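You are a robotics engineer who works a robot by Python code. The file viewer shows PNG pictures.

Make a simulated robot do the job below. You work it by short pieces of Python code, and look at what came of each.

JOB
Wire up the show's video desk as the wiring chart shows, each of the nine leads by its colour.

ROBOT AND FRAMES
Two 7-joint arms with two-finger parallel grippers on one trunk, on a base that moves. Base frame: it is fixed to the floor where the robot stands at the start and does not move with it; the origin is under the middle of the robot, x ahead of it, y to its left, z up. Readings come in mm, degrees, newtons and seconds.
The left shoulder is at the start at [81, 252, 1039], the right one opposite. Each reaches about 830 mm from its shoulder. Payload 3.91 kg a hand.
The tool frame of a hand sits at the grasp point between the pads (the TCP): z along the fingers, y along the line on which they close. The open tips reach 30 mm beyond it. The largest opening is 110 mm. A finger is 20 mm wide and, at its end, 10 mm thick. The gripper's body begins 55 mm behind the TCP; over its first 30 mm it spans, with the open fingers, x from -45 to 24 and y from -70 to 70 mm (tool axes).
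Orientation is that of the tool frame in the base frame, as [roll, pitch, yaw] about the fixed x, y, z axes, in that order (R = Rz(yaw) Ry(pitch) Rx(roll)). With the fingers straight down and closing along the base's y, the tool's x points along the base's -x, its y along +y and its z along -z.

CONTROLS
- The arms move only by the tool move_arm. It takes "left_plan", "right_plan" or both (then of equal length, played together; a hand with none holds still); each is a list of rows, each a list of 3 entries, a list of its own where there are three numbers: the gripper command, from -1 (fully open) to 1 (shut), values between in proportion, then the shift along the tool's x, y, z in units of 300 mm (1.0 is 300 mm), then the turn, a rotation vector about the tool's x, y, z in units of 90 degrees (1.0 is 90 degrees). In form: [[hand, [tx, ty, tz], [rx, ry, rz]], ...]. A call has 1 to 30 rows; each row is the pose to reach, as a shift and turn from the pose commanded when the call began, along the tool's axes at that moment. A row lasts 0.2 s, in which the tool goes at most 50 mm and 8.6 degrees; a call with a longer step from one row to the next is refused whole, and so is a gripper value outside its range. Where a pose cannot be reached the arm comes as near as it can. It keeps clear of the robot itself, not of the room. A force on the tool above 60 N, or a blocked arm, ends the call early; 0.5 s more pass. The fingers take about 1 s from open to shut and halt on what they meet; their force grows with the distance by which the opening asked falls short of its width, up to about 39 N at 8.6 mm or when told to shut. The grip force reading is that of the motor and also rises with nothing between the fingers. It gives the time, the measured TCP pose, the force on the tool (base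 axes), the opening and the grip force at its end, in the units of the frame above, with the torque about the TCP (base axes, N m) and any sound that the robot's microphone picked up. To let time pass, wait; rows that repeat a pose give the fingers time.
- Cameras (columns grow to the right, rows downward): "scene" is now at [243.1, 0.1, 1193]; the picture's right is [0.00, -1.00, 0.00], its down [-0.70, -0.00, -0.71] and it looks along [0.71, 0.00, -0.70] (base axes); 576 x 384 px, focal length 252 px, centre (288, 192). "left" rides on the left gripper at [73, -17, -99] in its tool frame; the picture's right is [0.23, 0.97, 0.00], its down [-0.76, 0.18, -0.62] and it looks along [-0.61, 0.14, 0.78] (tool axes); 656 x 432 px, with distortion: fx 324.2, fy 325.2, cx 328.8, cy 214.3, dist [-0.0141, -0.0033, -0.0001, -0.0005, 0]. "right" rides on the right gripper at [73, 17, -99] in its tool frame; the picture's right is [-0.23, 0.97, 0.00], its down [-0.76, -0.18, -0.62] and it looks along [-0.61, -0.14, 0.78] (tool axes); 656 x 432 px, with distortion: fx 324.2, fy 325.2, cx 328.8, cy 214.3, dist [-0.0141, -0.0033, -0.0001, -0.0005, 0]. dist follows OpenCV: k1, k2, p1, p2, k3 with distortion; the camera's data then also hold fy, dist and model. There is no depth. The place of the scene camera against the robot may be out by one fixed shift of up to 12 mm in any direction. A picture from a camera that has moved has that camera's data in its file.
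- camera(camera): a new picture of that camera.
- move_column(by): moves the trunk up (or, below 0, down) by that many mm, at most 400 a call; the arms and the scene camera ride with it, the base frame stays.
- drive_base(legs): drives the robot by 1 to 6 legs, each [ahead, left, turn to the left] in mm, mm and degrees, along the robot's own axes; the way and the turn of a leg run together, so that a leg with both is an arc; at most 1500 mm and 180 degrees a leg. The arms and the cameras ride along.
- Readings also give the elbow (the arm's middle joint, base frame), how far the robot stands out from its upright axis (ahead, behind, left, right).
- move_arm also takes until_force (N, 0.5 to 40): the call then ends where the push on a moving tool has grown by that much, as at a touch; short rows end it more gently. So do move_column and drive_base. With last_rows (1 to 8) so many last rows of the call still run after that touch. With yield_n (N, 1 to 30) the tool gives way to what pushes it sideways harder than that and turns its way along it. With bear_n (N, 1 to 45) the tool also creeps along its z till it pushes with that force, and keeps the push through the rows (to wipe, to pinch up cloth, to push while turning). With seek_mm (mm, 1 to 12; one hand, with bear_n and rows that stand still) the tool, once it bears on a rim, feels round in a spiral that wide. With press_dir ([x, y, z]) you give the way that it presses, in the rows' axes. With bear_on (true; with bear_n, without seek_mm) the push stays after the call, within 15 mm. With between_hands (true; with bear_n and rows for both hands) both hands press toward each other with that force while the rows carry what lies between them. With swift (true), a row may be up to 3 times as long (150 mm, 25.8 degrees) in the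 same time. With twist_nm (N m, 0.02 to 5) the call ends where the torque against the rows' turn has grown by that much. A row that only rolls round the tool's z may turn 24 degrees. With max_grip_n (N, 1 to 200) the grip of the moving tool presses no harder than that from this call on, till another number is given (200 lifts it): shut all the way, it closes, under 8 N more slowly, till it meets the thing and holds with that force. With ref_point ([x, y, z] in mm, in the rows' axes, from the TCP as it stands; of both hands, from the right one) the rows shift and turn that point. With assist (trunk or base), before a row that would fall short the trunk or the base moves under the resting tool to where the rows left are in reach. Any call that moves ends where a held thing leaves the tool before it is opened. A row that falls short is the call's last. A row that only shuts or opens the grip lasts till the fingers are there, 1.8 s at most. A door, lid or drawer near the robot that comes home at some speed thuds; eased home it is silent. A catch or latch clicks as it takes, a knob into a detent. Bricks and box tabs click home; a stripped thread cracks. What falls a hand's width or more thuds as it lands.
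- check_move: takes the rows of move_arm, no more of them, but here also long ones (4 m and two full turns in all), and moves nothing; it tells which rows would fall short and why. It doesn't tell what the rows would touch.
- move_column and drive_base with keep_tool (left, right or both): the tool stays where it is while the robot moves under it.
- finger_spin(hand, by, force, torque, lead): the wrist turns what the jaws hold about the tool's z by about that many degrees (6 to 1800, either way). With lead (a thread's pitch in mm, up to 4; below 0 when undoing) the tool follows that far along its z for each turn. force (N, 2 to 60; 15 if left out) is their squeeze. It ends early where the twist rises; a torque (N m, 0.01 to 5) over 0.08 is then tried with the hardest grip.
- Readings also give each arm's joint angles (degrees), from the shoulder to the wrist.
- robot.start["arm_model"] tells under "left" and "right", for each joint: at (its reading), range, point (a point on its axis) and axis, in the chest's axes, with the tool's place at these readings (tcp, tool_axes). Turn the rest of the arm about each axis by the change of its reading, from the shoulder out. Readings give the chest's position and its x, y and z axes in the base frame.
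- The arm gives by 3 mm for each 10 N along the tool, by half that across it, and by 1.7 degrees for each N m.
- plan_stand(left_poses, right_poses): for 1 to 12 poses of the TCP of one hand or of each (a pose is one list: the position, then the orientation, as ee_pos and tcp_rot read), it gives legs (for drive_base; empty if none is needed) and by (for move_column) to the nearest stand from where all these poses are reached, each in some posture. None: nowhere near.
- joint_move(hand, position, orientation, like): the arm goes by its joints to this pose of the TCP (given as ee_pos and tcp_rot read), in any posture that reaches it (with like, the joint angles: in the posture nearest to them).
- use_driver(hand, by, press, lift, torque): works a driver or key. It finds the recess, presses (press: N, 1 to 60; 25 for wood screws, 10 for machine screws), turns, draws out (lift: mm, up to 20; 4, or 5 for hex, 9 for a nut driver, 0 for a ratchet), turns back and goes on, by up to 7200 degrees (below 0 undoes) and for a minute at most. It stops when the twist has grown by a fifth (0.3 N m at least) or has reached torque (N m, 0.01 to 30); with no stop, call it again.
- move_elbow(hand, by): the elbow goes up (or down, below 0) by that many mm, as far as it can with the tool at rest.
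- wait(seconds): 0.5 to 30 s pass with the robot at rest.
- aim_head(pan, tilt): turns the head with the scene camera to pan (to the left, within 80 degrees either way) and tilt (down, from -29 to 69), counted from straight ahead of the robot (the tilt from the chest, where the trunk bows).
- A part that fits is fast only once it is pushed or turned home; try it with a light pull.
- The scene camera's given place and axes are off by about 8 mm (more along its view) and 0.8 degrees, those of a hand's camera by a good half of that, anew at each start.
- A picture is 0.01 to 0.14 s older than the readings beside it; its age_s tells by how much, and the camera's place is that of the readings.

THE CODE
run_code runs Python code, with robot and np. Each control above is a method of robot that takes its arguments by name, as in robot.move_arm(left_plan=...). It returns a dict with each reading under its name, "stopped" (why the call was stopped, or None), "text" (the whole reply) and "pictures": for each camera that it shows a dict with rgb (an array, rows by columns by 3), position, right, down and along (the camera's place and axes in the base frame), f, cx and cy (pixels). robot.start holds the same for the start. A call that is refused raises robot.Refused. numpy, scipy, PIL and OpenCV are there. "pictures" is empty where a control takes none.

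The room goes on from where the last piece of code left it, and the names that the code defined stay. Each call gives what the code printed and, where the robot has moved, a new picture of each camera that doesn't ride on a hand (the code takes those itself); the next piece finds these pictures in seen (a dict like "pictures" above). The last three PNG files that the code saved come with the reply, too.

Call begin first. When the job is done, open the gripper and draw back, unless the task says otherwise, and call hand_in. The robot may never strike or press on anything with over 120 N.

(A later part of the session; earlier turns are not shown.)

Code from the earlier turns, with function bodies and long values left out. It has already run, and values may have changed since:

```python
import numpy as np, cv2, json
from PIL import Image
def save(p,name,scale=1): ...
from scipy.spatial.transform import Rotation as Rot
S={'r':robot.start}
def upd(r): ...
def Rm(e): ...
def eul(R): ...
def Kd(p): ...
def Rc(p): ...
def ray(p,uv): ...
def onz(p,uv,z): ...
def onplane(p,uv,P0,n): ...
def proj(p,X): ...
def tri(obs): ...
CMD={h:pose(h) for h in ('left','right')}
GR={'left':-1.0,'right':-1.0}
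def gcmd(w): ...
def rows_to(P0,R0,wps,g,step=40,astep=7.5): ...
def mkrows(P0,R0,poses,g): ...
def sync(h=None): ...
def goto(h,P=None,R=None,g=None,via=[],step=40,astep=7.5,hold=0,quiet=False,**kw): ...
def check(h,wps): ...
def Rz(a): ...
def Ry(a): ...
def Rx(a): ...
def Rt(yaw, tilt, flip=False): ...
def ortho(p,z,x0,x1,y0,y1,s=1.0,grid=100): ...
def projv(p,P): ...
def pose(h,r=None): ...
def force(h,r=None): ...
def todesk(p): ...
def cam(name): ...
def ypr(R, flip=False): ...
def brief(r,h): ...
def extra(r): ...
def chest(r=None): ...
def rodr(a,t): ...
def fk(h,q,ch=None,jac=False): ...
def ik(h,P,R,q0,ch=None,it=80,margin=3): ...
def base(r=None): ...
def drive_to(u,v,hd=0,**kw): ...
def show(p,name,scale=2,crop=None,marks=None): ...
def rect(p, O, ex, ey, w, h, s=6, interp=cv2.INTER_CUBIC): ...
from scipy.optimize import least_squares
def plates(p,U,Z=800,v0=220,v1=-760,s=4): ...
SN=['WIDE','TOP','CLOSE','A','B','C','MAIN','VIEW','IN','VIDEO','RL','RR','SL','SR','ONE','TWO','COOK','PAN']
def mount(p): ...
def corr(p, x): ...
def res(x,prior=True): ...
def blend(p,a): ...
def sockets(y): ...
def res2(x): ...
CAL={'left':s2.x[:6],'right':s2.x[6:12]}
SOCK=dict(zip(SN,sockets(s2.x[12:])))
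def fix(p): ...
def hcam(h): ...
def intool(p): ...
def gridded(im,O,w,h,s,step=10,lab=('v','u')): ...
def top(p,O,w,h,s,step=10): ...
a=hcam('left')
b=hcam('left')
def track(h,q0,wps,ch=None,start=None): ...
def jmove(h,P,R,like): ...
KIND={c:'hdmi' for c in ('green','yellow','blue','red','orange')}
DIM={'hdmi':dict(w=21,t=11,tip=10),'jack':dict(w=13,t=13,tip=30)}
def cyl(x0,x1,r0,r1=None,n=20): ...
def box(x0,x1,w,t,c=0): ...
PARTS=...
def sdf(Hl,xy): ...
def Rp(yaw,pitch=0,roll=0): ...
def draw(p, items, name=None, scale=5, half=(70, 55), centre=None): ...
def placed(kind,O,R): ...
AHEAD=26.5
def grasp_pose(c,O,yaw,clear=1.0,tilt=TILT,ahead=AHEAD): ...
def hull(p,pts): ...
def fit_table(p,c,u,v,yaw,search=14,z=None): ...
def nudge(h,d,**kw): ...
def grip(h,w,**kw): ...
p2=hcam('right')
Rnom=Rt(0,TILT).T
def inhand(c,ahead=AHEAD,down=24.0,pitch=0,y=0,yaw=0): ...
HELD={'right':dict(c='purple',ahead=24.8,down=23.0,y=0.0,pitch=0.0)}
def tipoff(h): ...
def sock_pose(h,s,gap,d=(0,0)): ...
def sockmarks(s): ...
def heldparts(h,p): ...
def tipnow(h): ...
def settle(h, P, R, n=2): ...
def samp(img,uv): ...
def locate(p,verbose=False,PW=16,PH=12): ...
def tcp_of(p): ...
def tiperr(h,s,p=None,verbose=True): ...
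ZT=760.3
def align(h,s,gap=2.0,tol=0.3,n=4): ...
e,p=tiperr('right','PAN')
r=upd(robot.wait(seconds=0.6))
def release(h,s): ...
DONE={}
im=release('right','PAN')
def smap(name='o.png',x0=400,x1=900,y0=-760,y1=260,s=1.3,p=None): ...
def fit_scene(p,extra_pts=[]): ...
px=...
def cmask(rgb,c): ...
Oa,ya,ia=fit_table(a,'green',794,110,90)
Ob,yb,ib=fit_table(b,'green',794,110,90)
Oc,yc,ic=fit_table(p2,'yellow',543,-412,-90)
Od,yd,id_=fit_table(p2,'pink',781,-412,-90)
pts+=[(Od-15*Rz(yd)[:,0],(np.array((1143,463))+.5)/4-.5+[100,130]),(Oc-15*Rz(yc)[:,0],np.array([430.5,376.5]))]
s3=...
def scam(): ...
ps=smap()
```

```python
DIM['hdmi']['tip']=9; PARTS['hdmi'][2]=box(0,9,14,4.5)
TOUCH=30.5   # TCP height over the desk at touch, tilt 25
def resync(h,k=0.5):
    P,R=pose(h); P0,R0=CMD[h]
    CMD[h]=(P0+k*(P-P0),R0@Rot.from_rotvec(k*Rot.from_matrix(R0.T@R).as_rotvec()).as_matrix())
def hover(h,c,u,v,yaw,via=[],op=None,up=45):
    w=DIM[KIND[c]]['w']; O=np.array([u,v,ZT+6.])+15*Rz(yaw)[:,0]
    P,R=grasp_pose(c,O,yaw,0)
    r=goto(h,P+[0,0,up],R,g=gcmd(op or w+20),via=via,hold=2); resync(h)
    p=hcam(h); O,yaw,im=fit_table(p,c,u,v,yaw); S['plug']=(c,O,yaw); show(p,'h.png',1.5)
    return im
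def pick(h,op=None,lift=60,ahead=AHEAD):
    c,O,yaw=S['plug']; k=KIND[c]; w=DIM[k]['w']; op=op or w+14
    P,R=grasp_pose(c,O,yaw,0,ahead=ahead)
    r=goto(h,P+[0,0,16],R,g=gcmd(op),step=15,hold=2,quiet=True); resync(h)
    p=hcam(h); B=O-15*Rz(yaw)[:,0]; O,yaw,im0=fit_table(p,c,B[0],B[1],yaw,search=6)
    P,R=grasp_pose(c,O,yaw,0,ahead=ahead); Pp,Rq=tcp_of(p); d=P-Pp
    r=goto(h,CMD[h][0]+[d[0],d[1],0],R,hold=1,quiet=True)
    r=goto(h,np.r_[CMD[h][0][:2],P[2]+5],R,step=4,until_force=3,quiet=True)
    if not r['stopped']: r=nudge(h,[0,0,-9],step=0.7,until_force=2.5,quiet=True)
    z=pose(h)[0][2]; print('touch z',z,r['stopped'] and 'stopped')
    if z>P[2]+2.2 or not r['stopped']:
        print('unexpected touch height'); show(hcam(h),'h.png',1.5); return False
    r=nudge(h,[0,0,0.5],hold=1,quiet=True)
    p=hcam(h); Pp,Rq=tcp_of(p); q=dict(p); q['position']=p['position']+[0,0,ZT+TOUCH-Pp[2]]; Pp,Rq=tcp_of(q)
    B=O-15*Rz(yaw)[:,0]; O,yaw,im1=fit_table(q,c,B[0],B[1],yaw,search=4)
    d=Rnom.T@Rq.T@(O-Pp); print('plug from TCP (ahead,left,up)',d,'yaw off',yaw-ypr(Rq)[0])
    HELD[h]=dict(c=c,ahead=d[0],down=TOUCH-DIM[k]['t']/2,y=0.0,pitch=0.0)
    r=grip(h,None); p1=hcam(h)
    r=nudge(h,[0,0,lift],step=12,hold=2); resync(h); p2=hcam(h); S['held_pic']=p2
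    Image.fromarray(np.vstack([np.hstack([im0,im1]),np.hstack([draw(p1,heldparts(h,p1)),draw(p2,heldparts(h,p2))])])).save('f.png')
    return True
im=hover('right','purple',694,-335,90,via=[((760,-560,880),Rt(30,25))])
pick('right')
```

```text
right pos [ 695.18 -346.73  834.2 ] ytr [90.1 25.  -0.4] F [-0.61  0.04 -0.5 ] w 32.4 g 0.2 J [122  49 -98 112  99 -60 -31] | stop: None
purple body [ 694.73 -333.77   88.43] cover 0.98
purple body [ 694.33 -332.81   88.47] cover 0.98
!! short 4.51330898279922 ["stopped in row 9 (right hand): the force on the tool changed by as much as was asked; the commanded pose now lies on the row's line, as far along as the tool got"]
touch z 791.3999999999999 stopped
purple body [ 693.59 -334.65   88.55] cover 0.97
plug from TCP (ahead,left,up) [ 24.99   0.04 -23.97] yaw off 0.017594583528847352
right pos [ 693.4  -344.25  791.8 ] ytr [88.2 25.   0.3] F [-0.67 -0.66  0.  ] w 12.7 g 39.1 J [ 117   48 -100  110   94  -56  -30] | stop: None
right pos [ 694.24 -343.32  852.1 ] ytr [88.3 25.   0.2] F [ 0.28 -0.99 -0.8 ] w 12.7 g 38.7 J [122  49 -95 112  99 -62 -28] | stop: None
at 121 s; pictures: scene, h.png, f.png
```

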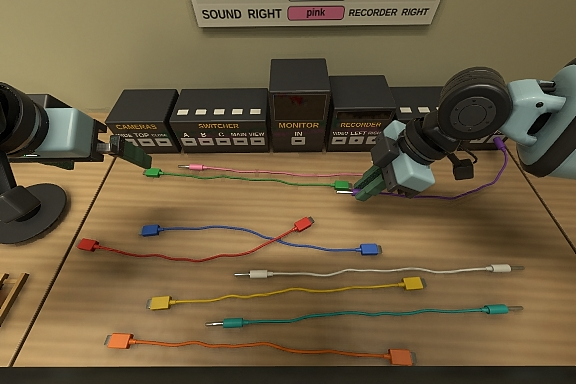

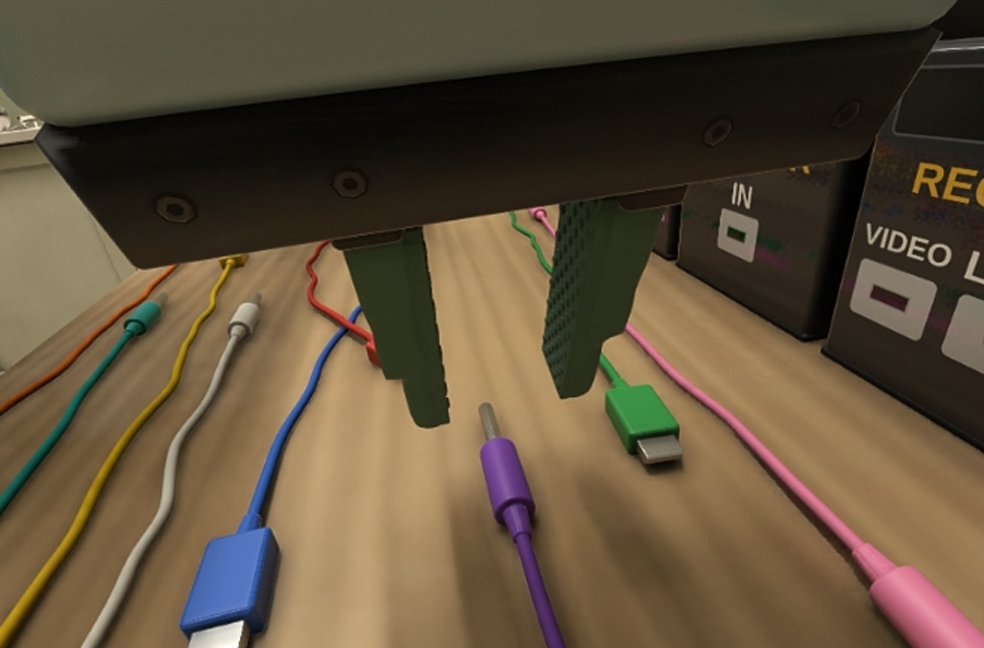

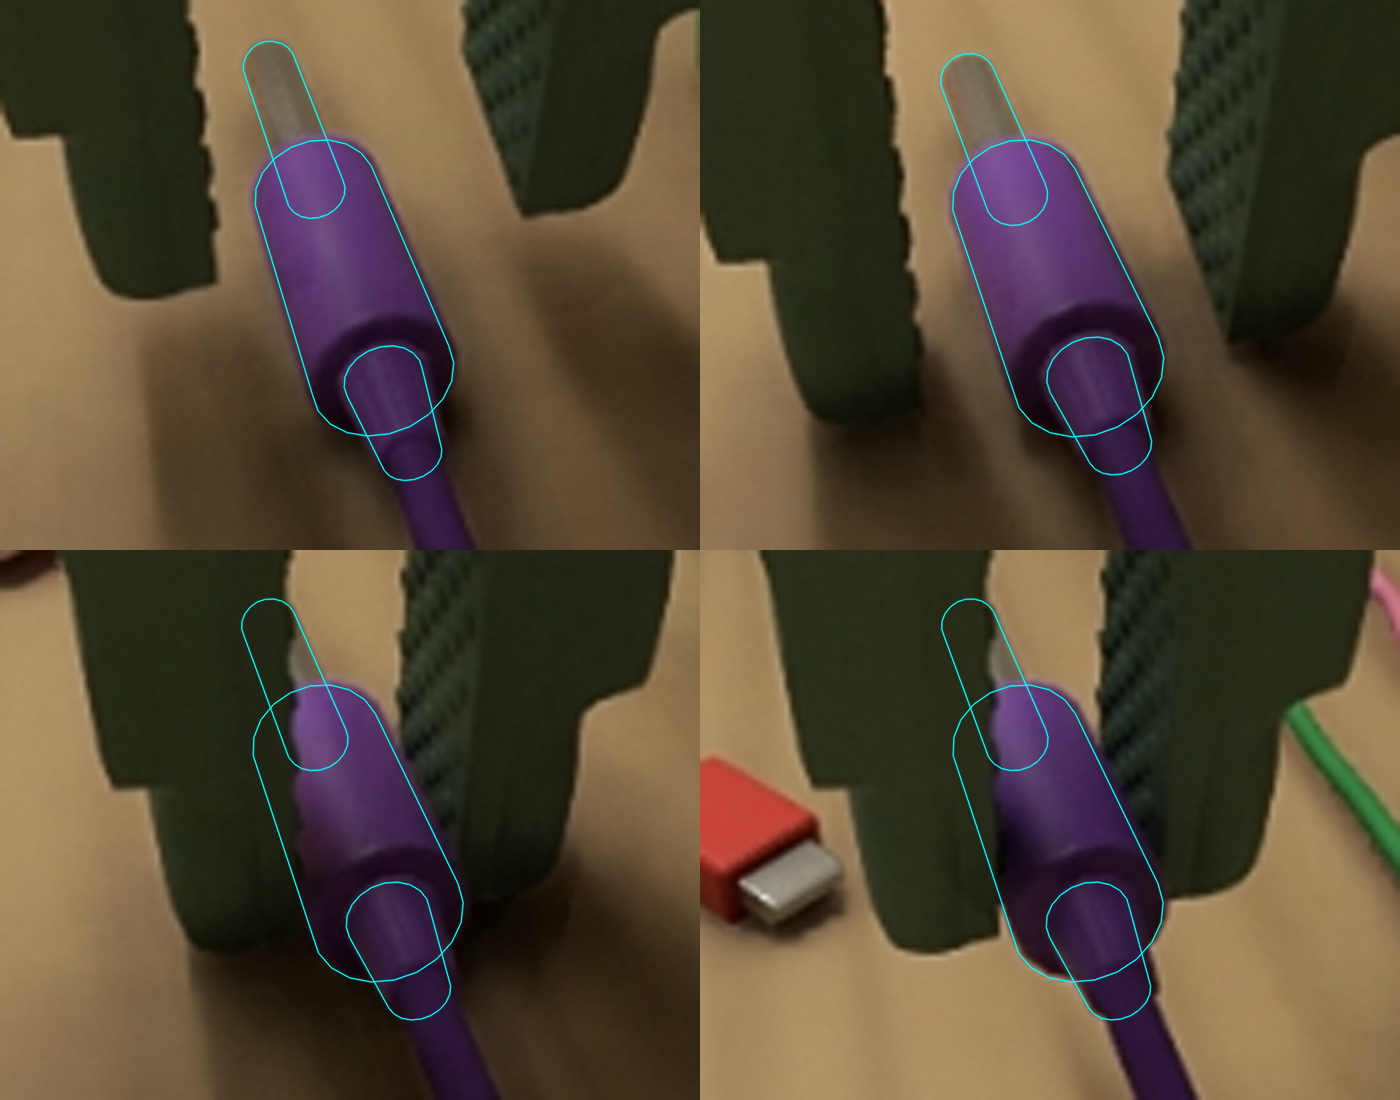

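```python
def present(h,s,via=[],gap=10,up=25):
    P,R=sock_pose(h,s,gap)
    r=goto(h,P+[0,0,up],R,via=via,step=15,astep=5,quiet=True)
    if r['stopped']: print('STOP',r['stopped']); return
    r=goto(h,P,R,step=8,hold=2,until_force=6); resync(h)
    e,p=tiperr(h,s); show(p,'h.png',1.5)
    draw(p,heldparts(h,p)+sockmarks(s),'f.png',scale=5,half=(100,70))
def insert(h,s,gap=2.0,d=(0,0),fmax=18):
    k=KIND[HELD[h]['c']]; L=DIM[k]['tip']
    for i in range(5):
        e,p=tiperr(h,s,verbose=False); e=e-[0,d[0],d[1]]; print('  err',e)
        if max(abs(e[1]),abs(e[2]))<0.35 and abs(e[0]+gap)<1.5: break
        if i==4: break
        nudge(h,[-gap-e[0],-e[1]*0.9,-e[2]*0.9],hold=2,step=5,quiet=True)
    im0=draw(p,heldparts(h,p)+sockmarks(s),scale=4,half=(90,65))
    r=nudge(h,[-e[0]+6,0,0],step=0.8,until_force=7,quiet=True); snap='snap' in r['text'] or 'click' in r['text']
    e,p=tiperr(h,s,verbose=False); print('first push',e,force(h),r['stopped'] and 'stopped')
    if e[0]>2.5:
        r=nudge(h,[L-e[0]+7,0,0],step=1,until_force=fmax,quiet=True); snap|='snap' in r['text'] or 'click' in r['text']
        e,p=tiperr(h,s,verbose=False); print('second push',e,force(h),[x for x in extra(r) if 'heard' in x],r['stopped'] and 'stopped')
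    im1=draw(p,heldparts(h,p)+sockmarks(s),scale=4,half=(90,65))
    S['ims']=[im0,im1]; Image.fromarray(np.hstack(S['ims'])).save('f.png')
    ok=snap and e[0]>L-1.5; print('seated' if ok else 'NOT seated'); return ok
present('right','ONE',via=[((715,-470,852),Rt(45,25))])
```

```text
right pos [ 794.86 -537.99  824.8 ] ytr [ 0.2 24.9 -0.1] F [ 0.   0.  -0.1] w 12.7 g 39.0 J [ 121   60 -100  105   67  -63   50] | stop: None
locate 283 [-0.13 -0.33  0.42  0.1 ] 0.09967388345294555
tip by picture [-9.5   0.56  0.46] plug yaw,pitch down,roll [ 0.25  0.04 -0.08]
at 127 s; pictures: scene, h.png, f.png
```

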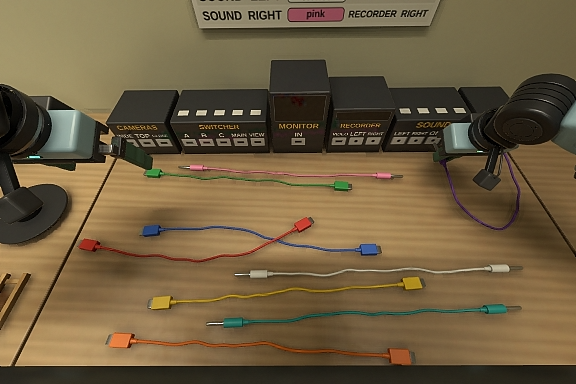

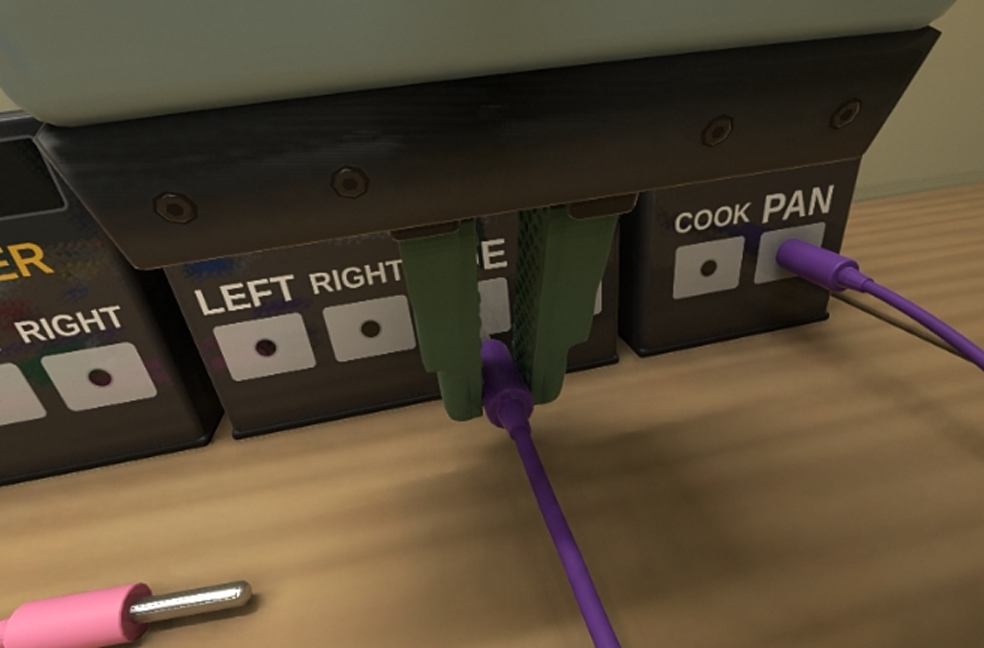

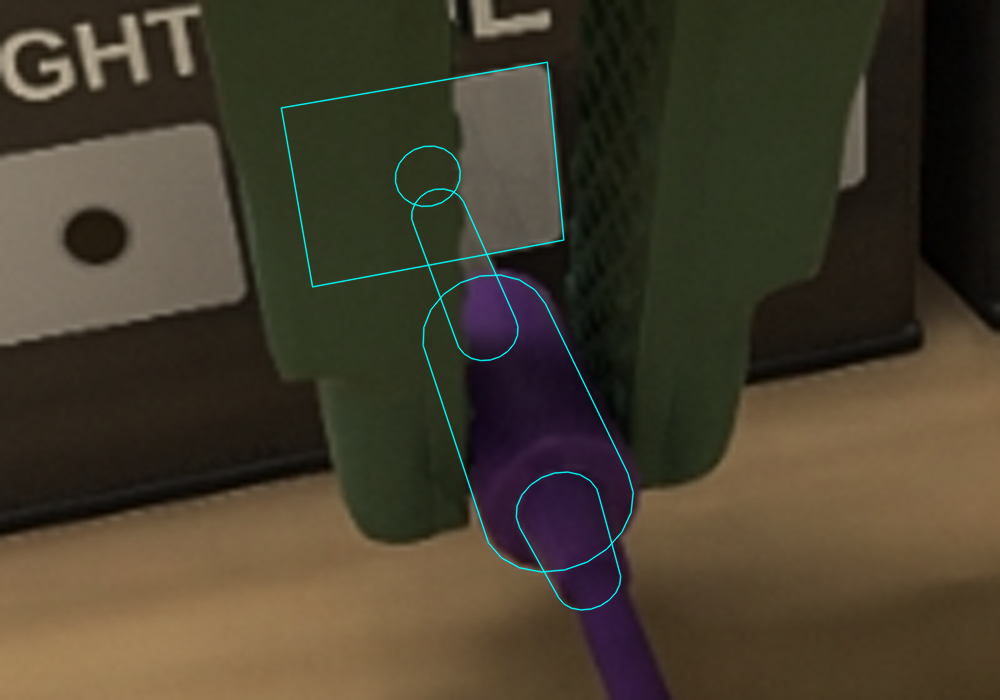

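```python
HELD['right']['y']=-0.3
def finish(h,s,**kw):
    if insert(h,s,**kw):
        im=release(h,s); im=cv2.resize(im,(int(im.shape[1]*520/im.shape[0]),520)); Image.fromarray(np.hstack([S['ims'][1],im])).save('f.png'); return True
    return False
finish('right','ONE')
```

```text
err [-9.5   0.26  0.47]
  err [-1.48 -0.21 -0.9 ]
  err [-2.35 -0.11  0.05]
first push [ 4.83 -0.1   0.23] [-0.62  0.87 -0.1 ] None
!! short 7.646709808265451 []
second push [29.52  0.09  0.3 ] [-18.71   0.41   1.7 ] [] None
NOT seated
at 138 s; pictures: scene, f.png
```

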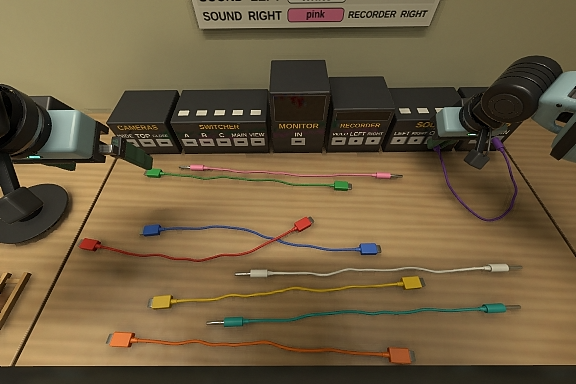

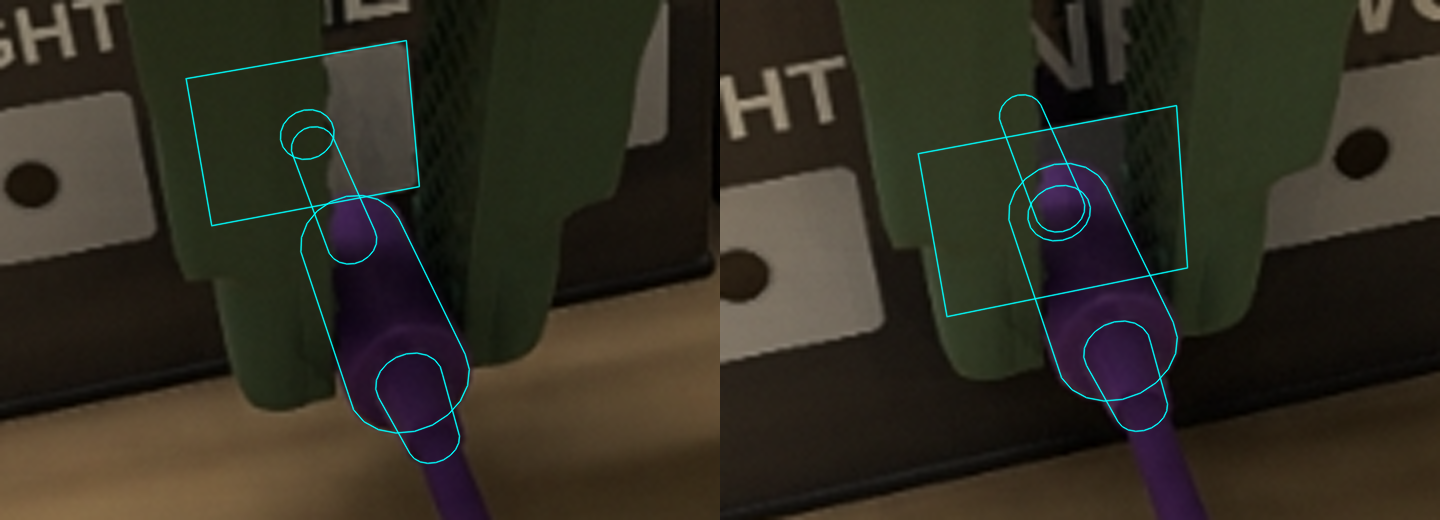

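```python
print(S['r']['text'][-300:])
HEARD=[]
def upd(r):
    S['r']=r
    for l in r['text'].split('\n'):
        if l.startswith('heard'): HEARD.append((r['time'],l)); print('   >>',r['time'],l)
    return r
for i in range(9):
    r=nudge('right',[-1.2,0,0],hold=2,quiet=True); e,p=tiperr('right','ONE',verbose=False); F=force('right'); print(e,F)
    if F[0]>4.5 or e[0]<28.5: break
```

```text
-220.0]
trunk travel left (down, up): [-322.0, 192.0]
robot x, y, heading: [251.2, -147.4, 13.0]
stands out: [645.0, 313.0, 612.0, 576.0]
chest position: [309.6, -131.4, 1073.5]
chest axes: [[0.8248, 0.1916, -0.5319], [-0.2263, 0.9741, -0.0001], [0.5181, 0.1205, 0.8468]]
head pan, tilt: [-0.1, 56.0]
[29.54  0.1   0.27] [-15.17   0.61   1.9 ]
[29.68  0.11  0.19] [-13.22   0.15   1.5 ]
[29.68  0.12  0.18] [-12.12  -0.83   1.6 ]
[29.55  0.13  0.38] [-8.26  1.13  0.7 ]
[29.41  0.11  0.44] [-5.14 -0.43  0.6 ]
!! short 8.00285226288204 []
[29.5   0.11  0.41] [-0.68  0.16 -0.4 ]
[29.5   0.13  0.44] [ 3.15 -0.13 -0.3 ]
[29.6   0.16  0.47] [ 4.07  0.68 -0.5 ]
[29.56  0.16  0.49] [ 7.54  0.17 -1.1 ]
at 145 s; pictures: scene
```

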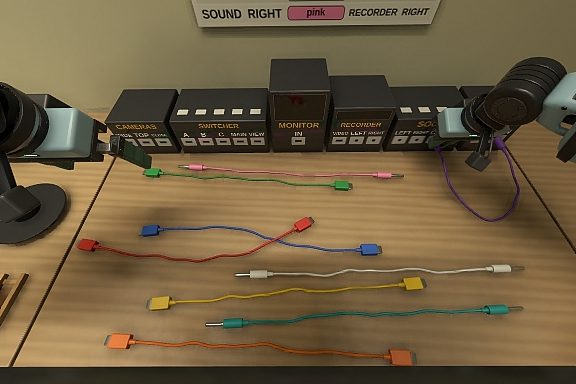

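```python
r=nudge('right',[3.5,0,0],hold=2); sync('right')
im=release('right','ONE'); Image.fromarray(im).save('f.png')
def insert(h,s,gap=2.0,d=(0,0),fmax=16):
    k=KIND[HELD[h]['c']]; L=DIM[k]['tip']; n0=len(HEARD)
    for i in range(5):
        e,p=tiperr(h,s,verbose=False); e=e-[0,d[0],d[1]]; print('  err',e)
        if max(abs(e[1]),abs(e[2]))<0.35 and abs(e[0]+gap)<1.5: break
        if i==4: break
        nudge(h,[-gap-e[0],-e[1]*0.9,-e[2]*0.9],hold=2,step=5,quiet=True)
    im0=draw(p,heldparts(h,p)+sockmarks(s),scale=4,half=(90,65))
    r=nudge(h,[-e[0]+(12 if k=='jack' else 5),0,0],step=0.8,until_force=7,quiet=True)
    e,p=tiperr(h,s,verbose=False); print('first push',e,force(h),r['stopped'] and 'stopped')
    if e[0]>2.5:
        r=nudge(h,[min(L-e[0]+7,29),0,0],step=1,until_force=fmax,quiet=True)
        e,p=tiperr(h,s,verbose=False); print('second push',e,force(h),r['stopped'] and 'stopped')
    snap=len(HEARD)>n0
    im1=draw(p,heldparts(h,p)+sockmarks(s),scale=4,half=(90,65))
    S['ims']=[im0,im1]; Image.fromarray(np.hstack(S['ims'])).save('f.png')
    ok=snap and e[0]>L-1.8; print('seated' if ok else 'NOT seated'); return ok
def unload(h):
    for i in range(4):
        F=force(h,upd(robot.wait(seconds=0.5)))
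        if abs(F[0])<3.5: break
        P0,R0=CMD[h]; upd(robot.move_arm(**{h+'_plan':mkrows(P0,R0,[(P0+[np.clip(F[0]*0.3,-5,5),0,0],R0)]*3,GR[h])}))
    sync(h); print('unloaded',F)
def release(h,s):
    c=HELD[h]['c']; w=DIM[KIND[c]]['w']
    unload(h)
    r=grip(h,w+6,quiet=True)
    r=nudge(h,[-6,0,24],step=5,quiet=True)
    r=nudge(h,[-35,0,20],step=15,g=gcmd(60),hold=1)
    DONE[s]=c; HELD[h]=None
    p=locate(hcam(h)); show(p,'h.png',1.5)
    return draw(p,placed(KIND[c],SOCK[s],np.eye(3))[:2]+sockmarks(s)[:1],scale=4,half=(100,70))
# gripper housing extents from the hand picture (tool frame)
pt=intool(p2)
for uv in [(1312-188,864-358),(1312-1150,864-210),(1312-48,864-183),(1312-1254,864-42)]:
    o,v=ray(pt,(np.array(uv)-.5)/2); print(o+v*(24-o[0])/v[0])
ps=smap()
```

```text
right pos [ 834.57 -536.89  825.2 ] ytr [ 0.3 24.9 -0.1] F [ 0.94  0.08 -2.2 ] w 12.7 g 38.8 J [ 122   55 -100   95   71  -61   46] | stop: None
right pos [ 791.66 -536.72  867.2 ] ytr [ 0.3 25.  -0.1] F [-0.24 -0.15  0.7 ] w 59.2 g 0.1 J [125  62 -97 106  71 -68  49] | stop: None
[ 24.    53.37 -57.23]
[ 24.   -53.84 -57.04]
[ 24.    53.59 -75.68]
[ 24.   -53.32 -75.7 ]
at 149 s; pictures: scene, f.png, o.png
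```

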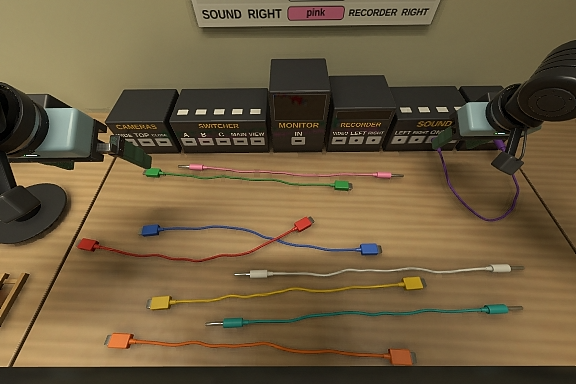

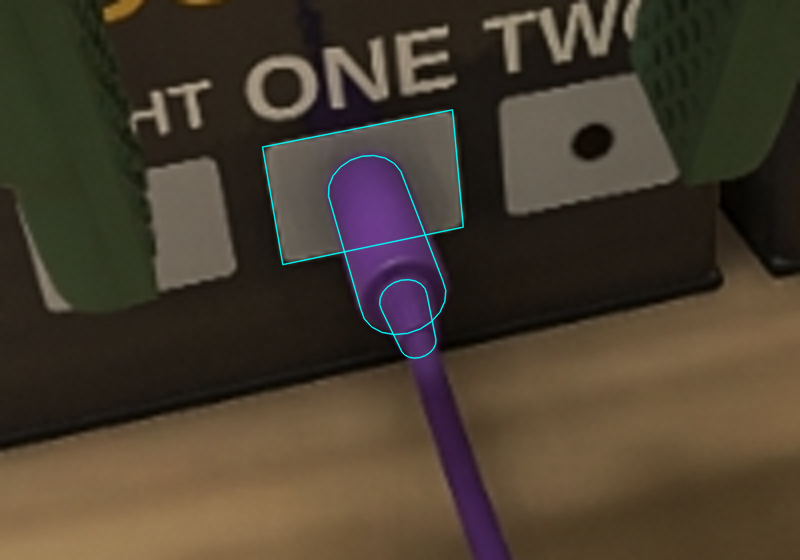

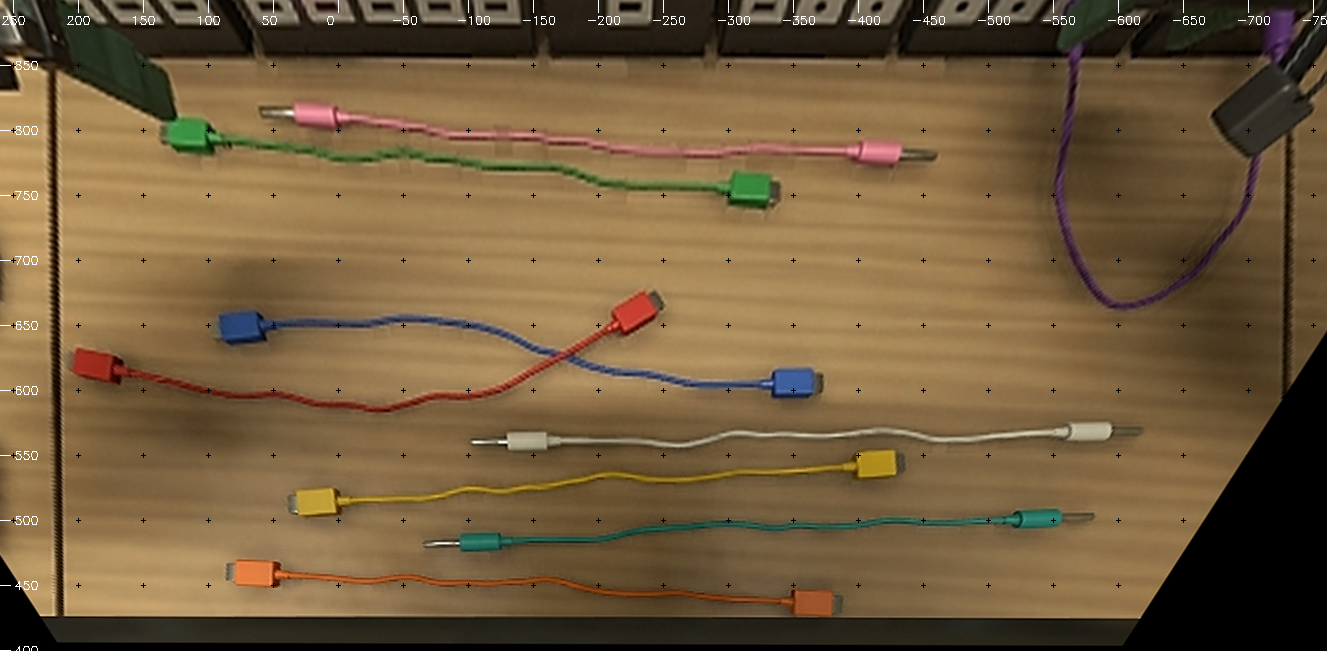

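```python
r=goto('right',[680,-560,950],Rt(0,25))
P,R=grasp_pose('green',np.array([798.5,127,765.]),84.3,0)
print(check('left',[(np.array([740,120,900.]),Rt(45,25)),(P+[0,0,45],R),(P,R)]))
r=goto('left',[745,110,900],Rt(60,25),g=gcmd(40))
im=hover('left','green',794,112,84.3,up=70); Image.fromarray(im).save('f.png')
```

```text
right pos [ 681.71 -561.08  948.9 ] ytr [-0.2 25.  -0.2] F [0.45 0.61 0.2 ] w 59.2 g 0.1 J [133  79 -89 128  79 -81  50] | stop: None
every row is in reach
left pos [744.66 109.94 901.  ] ytr [59.7 24.7  0.2] F [ 0.94  0.08 -0.6 ] w 40.1 g 0.1 J [ 122   51  -87  110   69 -104  116] | stop: None
left pos [792.95 100.78 861.5 ] ytr [84.2 25.   0. ] F [0.57 0.69 0.6 ] w 40.1 g 0.2 J [ 120   40  -91   90   70 -105  133] | stop: None
green body [795.44 113.47  84.69] cover 0.99
at 154 s; pictures: scene, h.png, f.png
```

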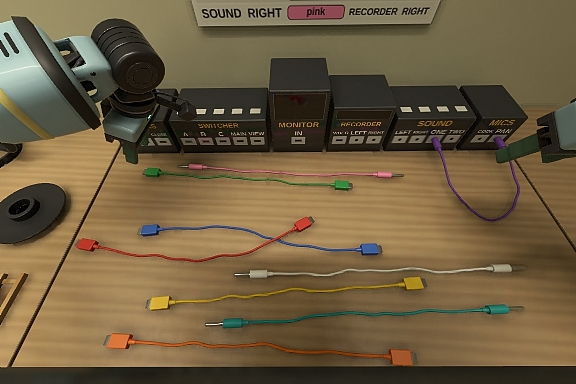

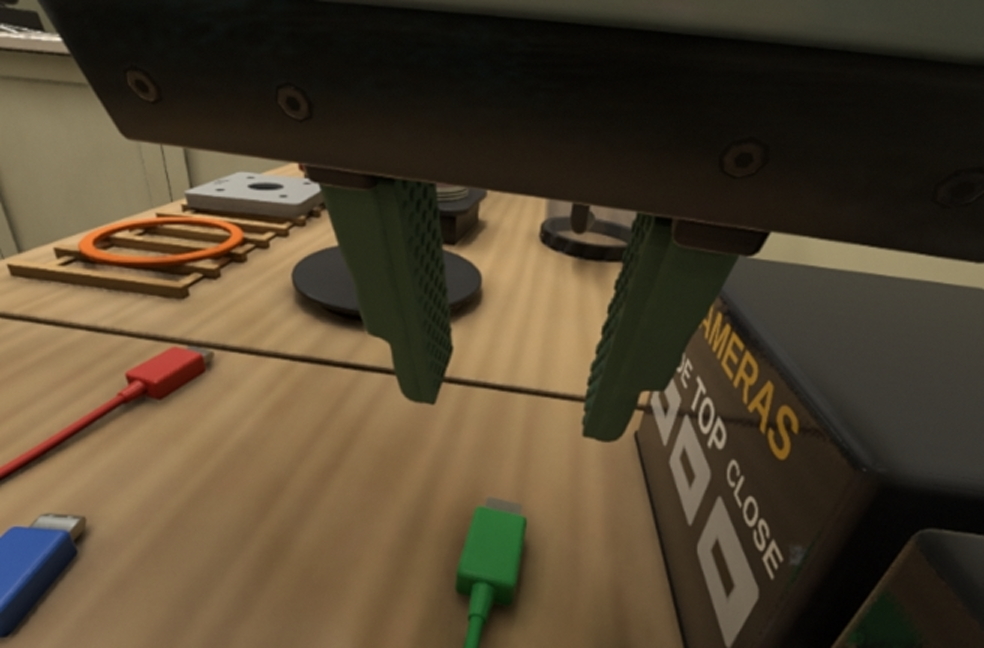

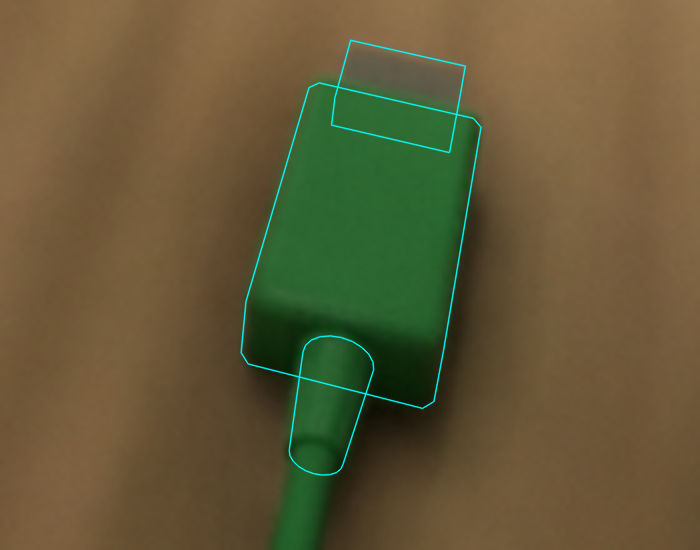

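```python
c,O,yaw=S['plug']; P,R=grasp_pose(c,O,yaw,0)
r=goto('left',P+[0,0,17],R,g=gcmd(34),step=4,until_force=4)
if not r['stopped']: pick('left',lift=50)
```

```text
left pos [793.53 102.81 809.3 ] ytr [84.8 24.9  0.2] F [-0.13  0.34 -0.5 ] w 34.4 g 0.1 J [ 115   39  -93   88   67 -100  134] | stop: None
green body [794.81 112.71  84.67] cover 0.99
!! short 4.1887146250035565 ["stopped in row 10 (left hand): the force on the tool changed by as much as was asked; the commanded pose now lies on the row's line, as far along as the tool got"]
touch z 791.1999999999999 stopped
green body [795.2  111.28  84.99] cover 0.98
plug from TCP (ahead,left,up) [ 24.96   0.28 -25.45] yaw off 0.21822007534130705
left pos [794.92 100.83 791.3 ] ytr [84.8 24.9  0.2] F [ 0.24  0.15 -0.3 ] w 18.8 g 39.1 J [113  38 -93  86  66 -99 134] | stop: None
left pos [793.36 101.61 841.2 ] ytr [84.8 24.9  0.2] F [0.33 0.95 0.2 ] w 18.8 g 39.2 J [ 117   39  -90   89   68 -104  133] | stop: None
at 165 s; pictures: scene, f.png
```

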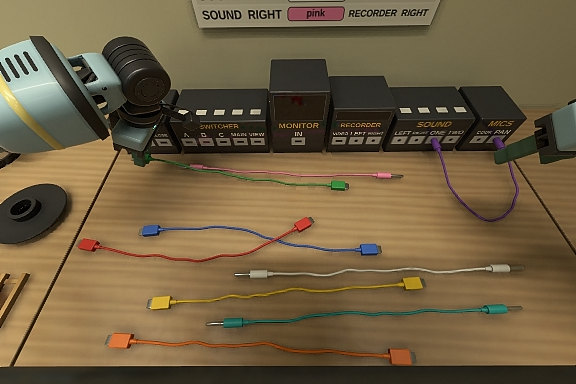

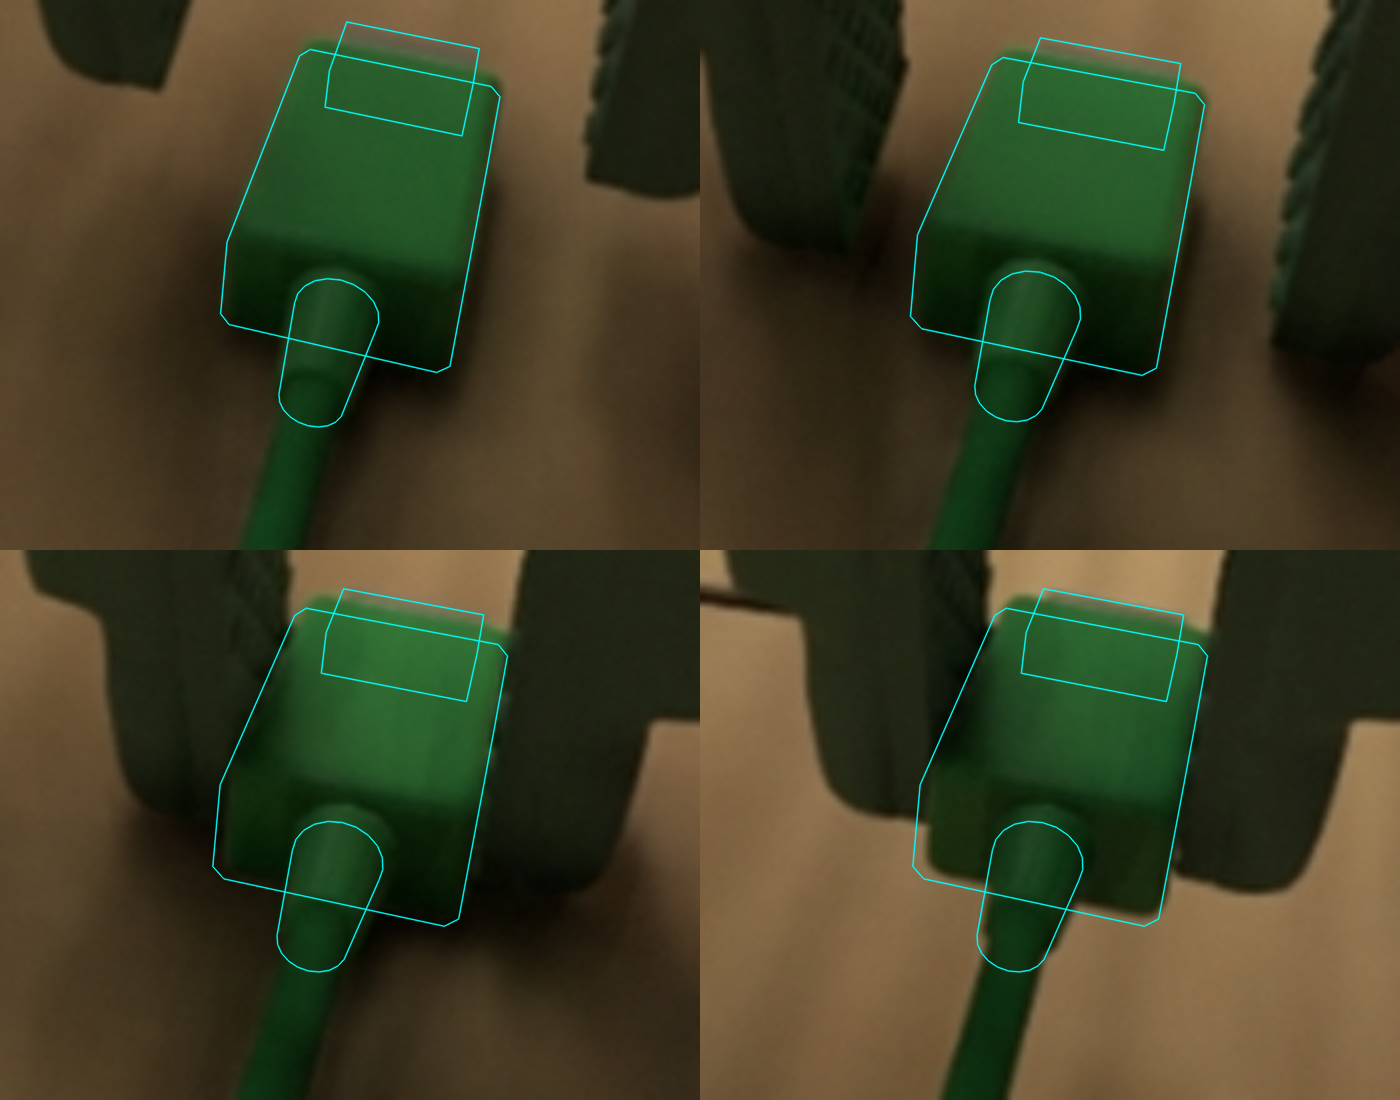

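```python
DIM['hdmi'].update(w=19.4); PARTS['hdmi'][0]=box(-30,0,19.4,10,1.2)
def held_edges(h):
    k=KIND[HELD[h]['c']]; E=[]   # (point, outward direction) in the plug frame
    if k=='hdmi':
        for y in np.linspace(-7,7,9): E.append(([-0.6,y,4.65],[0.5,0,0.87]))
        for y in (-8,-7,-6,6,7,8): E.append(([-29.4,y,-4.65],[-0.5,0,-0.87]))
        for z in (-3.5,-2.5,-1.5):
            E.append(([-29,9.7,z],[0,1,0])); E.append(([-29,-9.7,z],[0,-1,0]))
    else:
        sg=-1 if h=='right' else 1
        for a in np.radians(np.linspace(0,45,7)): E.append(([-0.2,sg*6.4*np.sin(a),6.4*np.cos(a)],[0,sg*np.sin(a),np.cos(a)]))
        for a in np.radians([115,125,135,145,-115,-125,-135]): E.append(([-29.8,6.4*np.sin(a),6.4*np.cos(a)],[0,np.sin(a),np.cos(a)]))
    for x in (-36,-37.5,-39):
        rr=2.6+(x+40)*0.1
        E.append(([x,rr,0],[0,1,0])); E.append(([x,-rr,0],[0,-1,0]))
    return np.array([e[0] for e in E],float),np.array([e[1] for e in E],float)
def fit_held(h,p,apply=True):
    H=HELD[h]; pt=intool(p); E,N=held_edges(h)
    lab=cv2.cvtColor(cv2.GaussianBlur(p['rgb'],(0,0),0.5).astype(np.float32)/255,cv2.COLOR_RGB2Lab)
    best=[]
    for da in np.arange(-4,4.01,0.2):
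        for y in np.arange(-1.4,1.41,0.1):
            O,R=inhand(H['c'],H['ahead']+da,H['down'],H['pitch'],y)
            a=projv(pt,(E-0.45*N)@R.T+O); b=projv(pt,(E+0.45*N)@R.T+O)
            d=np.stack([samp(lab[...,i],a)-samp(lab[...,i],b) for i in range(3)],1)
            best.append((np.linalg.norm(d,axis=1).mean(),da,y))
    sc,da,y=max(best); print('held fit: ahead',round(H['ahead']+da,2),'(%+.1f)'%da,'y',round(y,2),'score',round(sc,1))
    if apply: H['ahead']+=da; H['y']=y
fit_held('left',S['held_pic'])
im=draw(S['held_pic'],heldparts('left',S['held_pic']))
Image.fromarray(im).save('g.png')
present('left','CLOSE',via=[((770,100,850),Rt(60,25)),((785,95,850),Rt(10,25))])
```

```text
held fit: ahead 25.96 (+1.0) y -0.5 score 20.6
left pos [813.88  91.52 825.2 ] ytr [-0.4 25.2  0.2] F [-0.45  0.72  0.3 ] w 18.8 g 39.4 J [115  54 -92 102  64 -67  54] | stop: None
locate 220 [0.5  0.11 0.1  0.14] 0.0684835435427428
tip by picture [-9.11 -0.57  0.1 ] plug yaw,pitch down,roll [-0.31 -0.16  0.23]
at 171 s; pictures: scene, g.png, h.png, f.png
```

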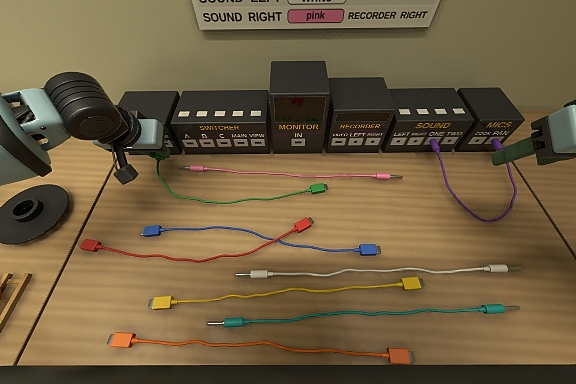

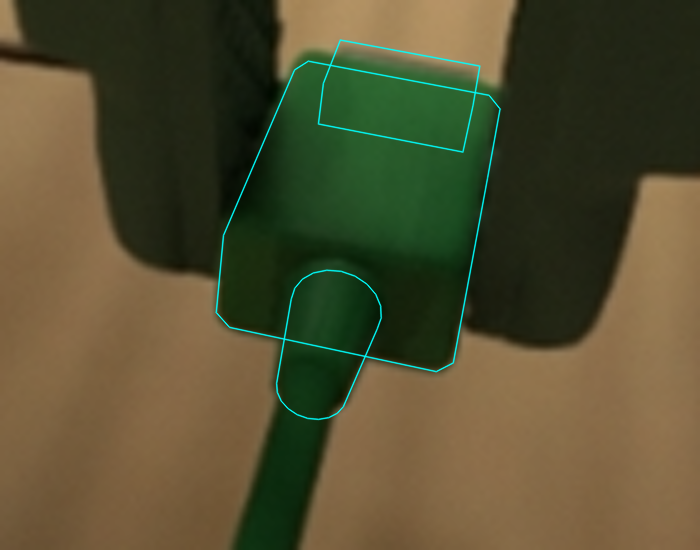

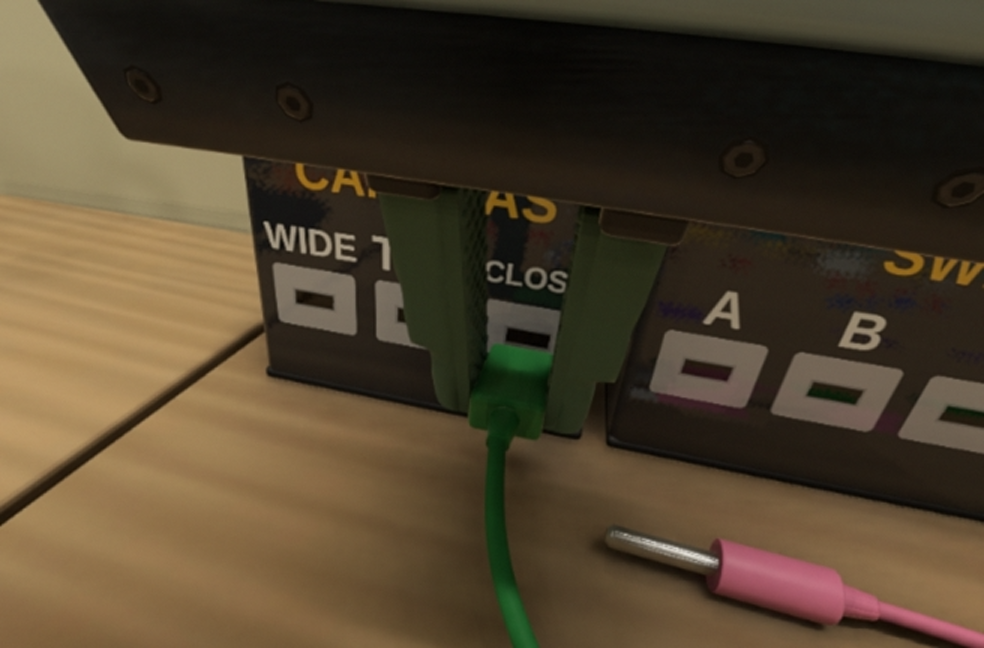

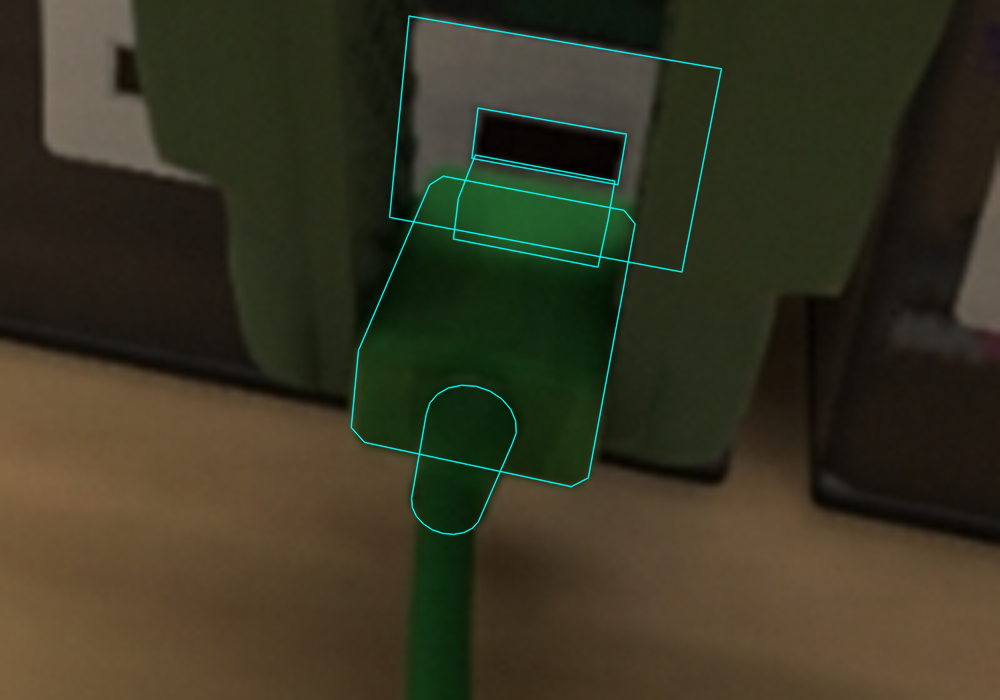

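```python
DIM['hdmi'].update(w=19.2,t=11); PARTS['hdmi'][0]=box(-30,0,19.2,11,1.2)
def held_edges(h):
    k=KIND[HELD[h]['c']]; E=[]
    if k=='hdmi':
        for y in np.linspace(-7,7,9): E.append(([-0.6,y,5.15],[0.5,0,0.87]))
        for y in (-8,-7,-6,6,7,8): E.append(([-29.4,y,-5.15],[-0.5,0,-0.87]))
        for z in (-3.5,-2.5,-1.5):
            E.append(([-29,9.6,z],[0,1,0])); E.append(([-29,-9.6,z],[0,-1,0]))
    else:
        sg=-1 if h=='right' else 1
        for a in np.radians(np.linspace(0,45,7)): E.append(([-0.2,sg*6.4*np.sin(a),6.4*np.cos(a)],[0,sg*np.sin(a),np.cos(a)]))
        for a in np.radians([115,125,135,145,-115,-125,-135]): E.append(([-29.8,6.4*np.sin(a),6.4*np.cos(a)],[0,np.sin(a),np.cos(a)]))
    for x in (-36,-37.5,-39):
        rr=2.6+(x+40)*0.1
        E.append(([x,rr,0],[0,1,0])); E.append(([x,-rr,0],[0,-1,0]))
    return np.array([e[0] for e in E],float),np.array([e[1] for e in E],float)
HELD['left']['down']=TOUCH-5.5
fit_held('left',S['held_pic'])
Image.fromarray(draw(S['held_pic'],heldparts('left',S['held_pic']))).save('g.png')
finish('left','CLOSE')
```

```text
held fit: ahead 25.96 (+0.0) y -0.5 score 24.4
  err [-9.11 -0.56  0.6 ]
  err [-1.82  0.26  0.28]
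first push [2.11 0.04 0.38] [-6.06 -0.01  0.4 ] None
NOT seated
at 173 s; pictures: scene, g.png, f.png
```

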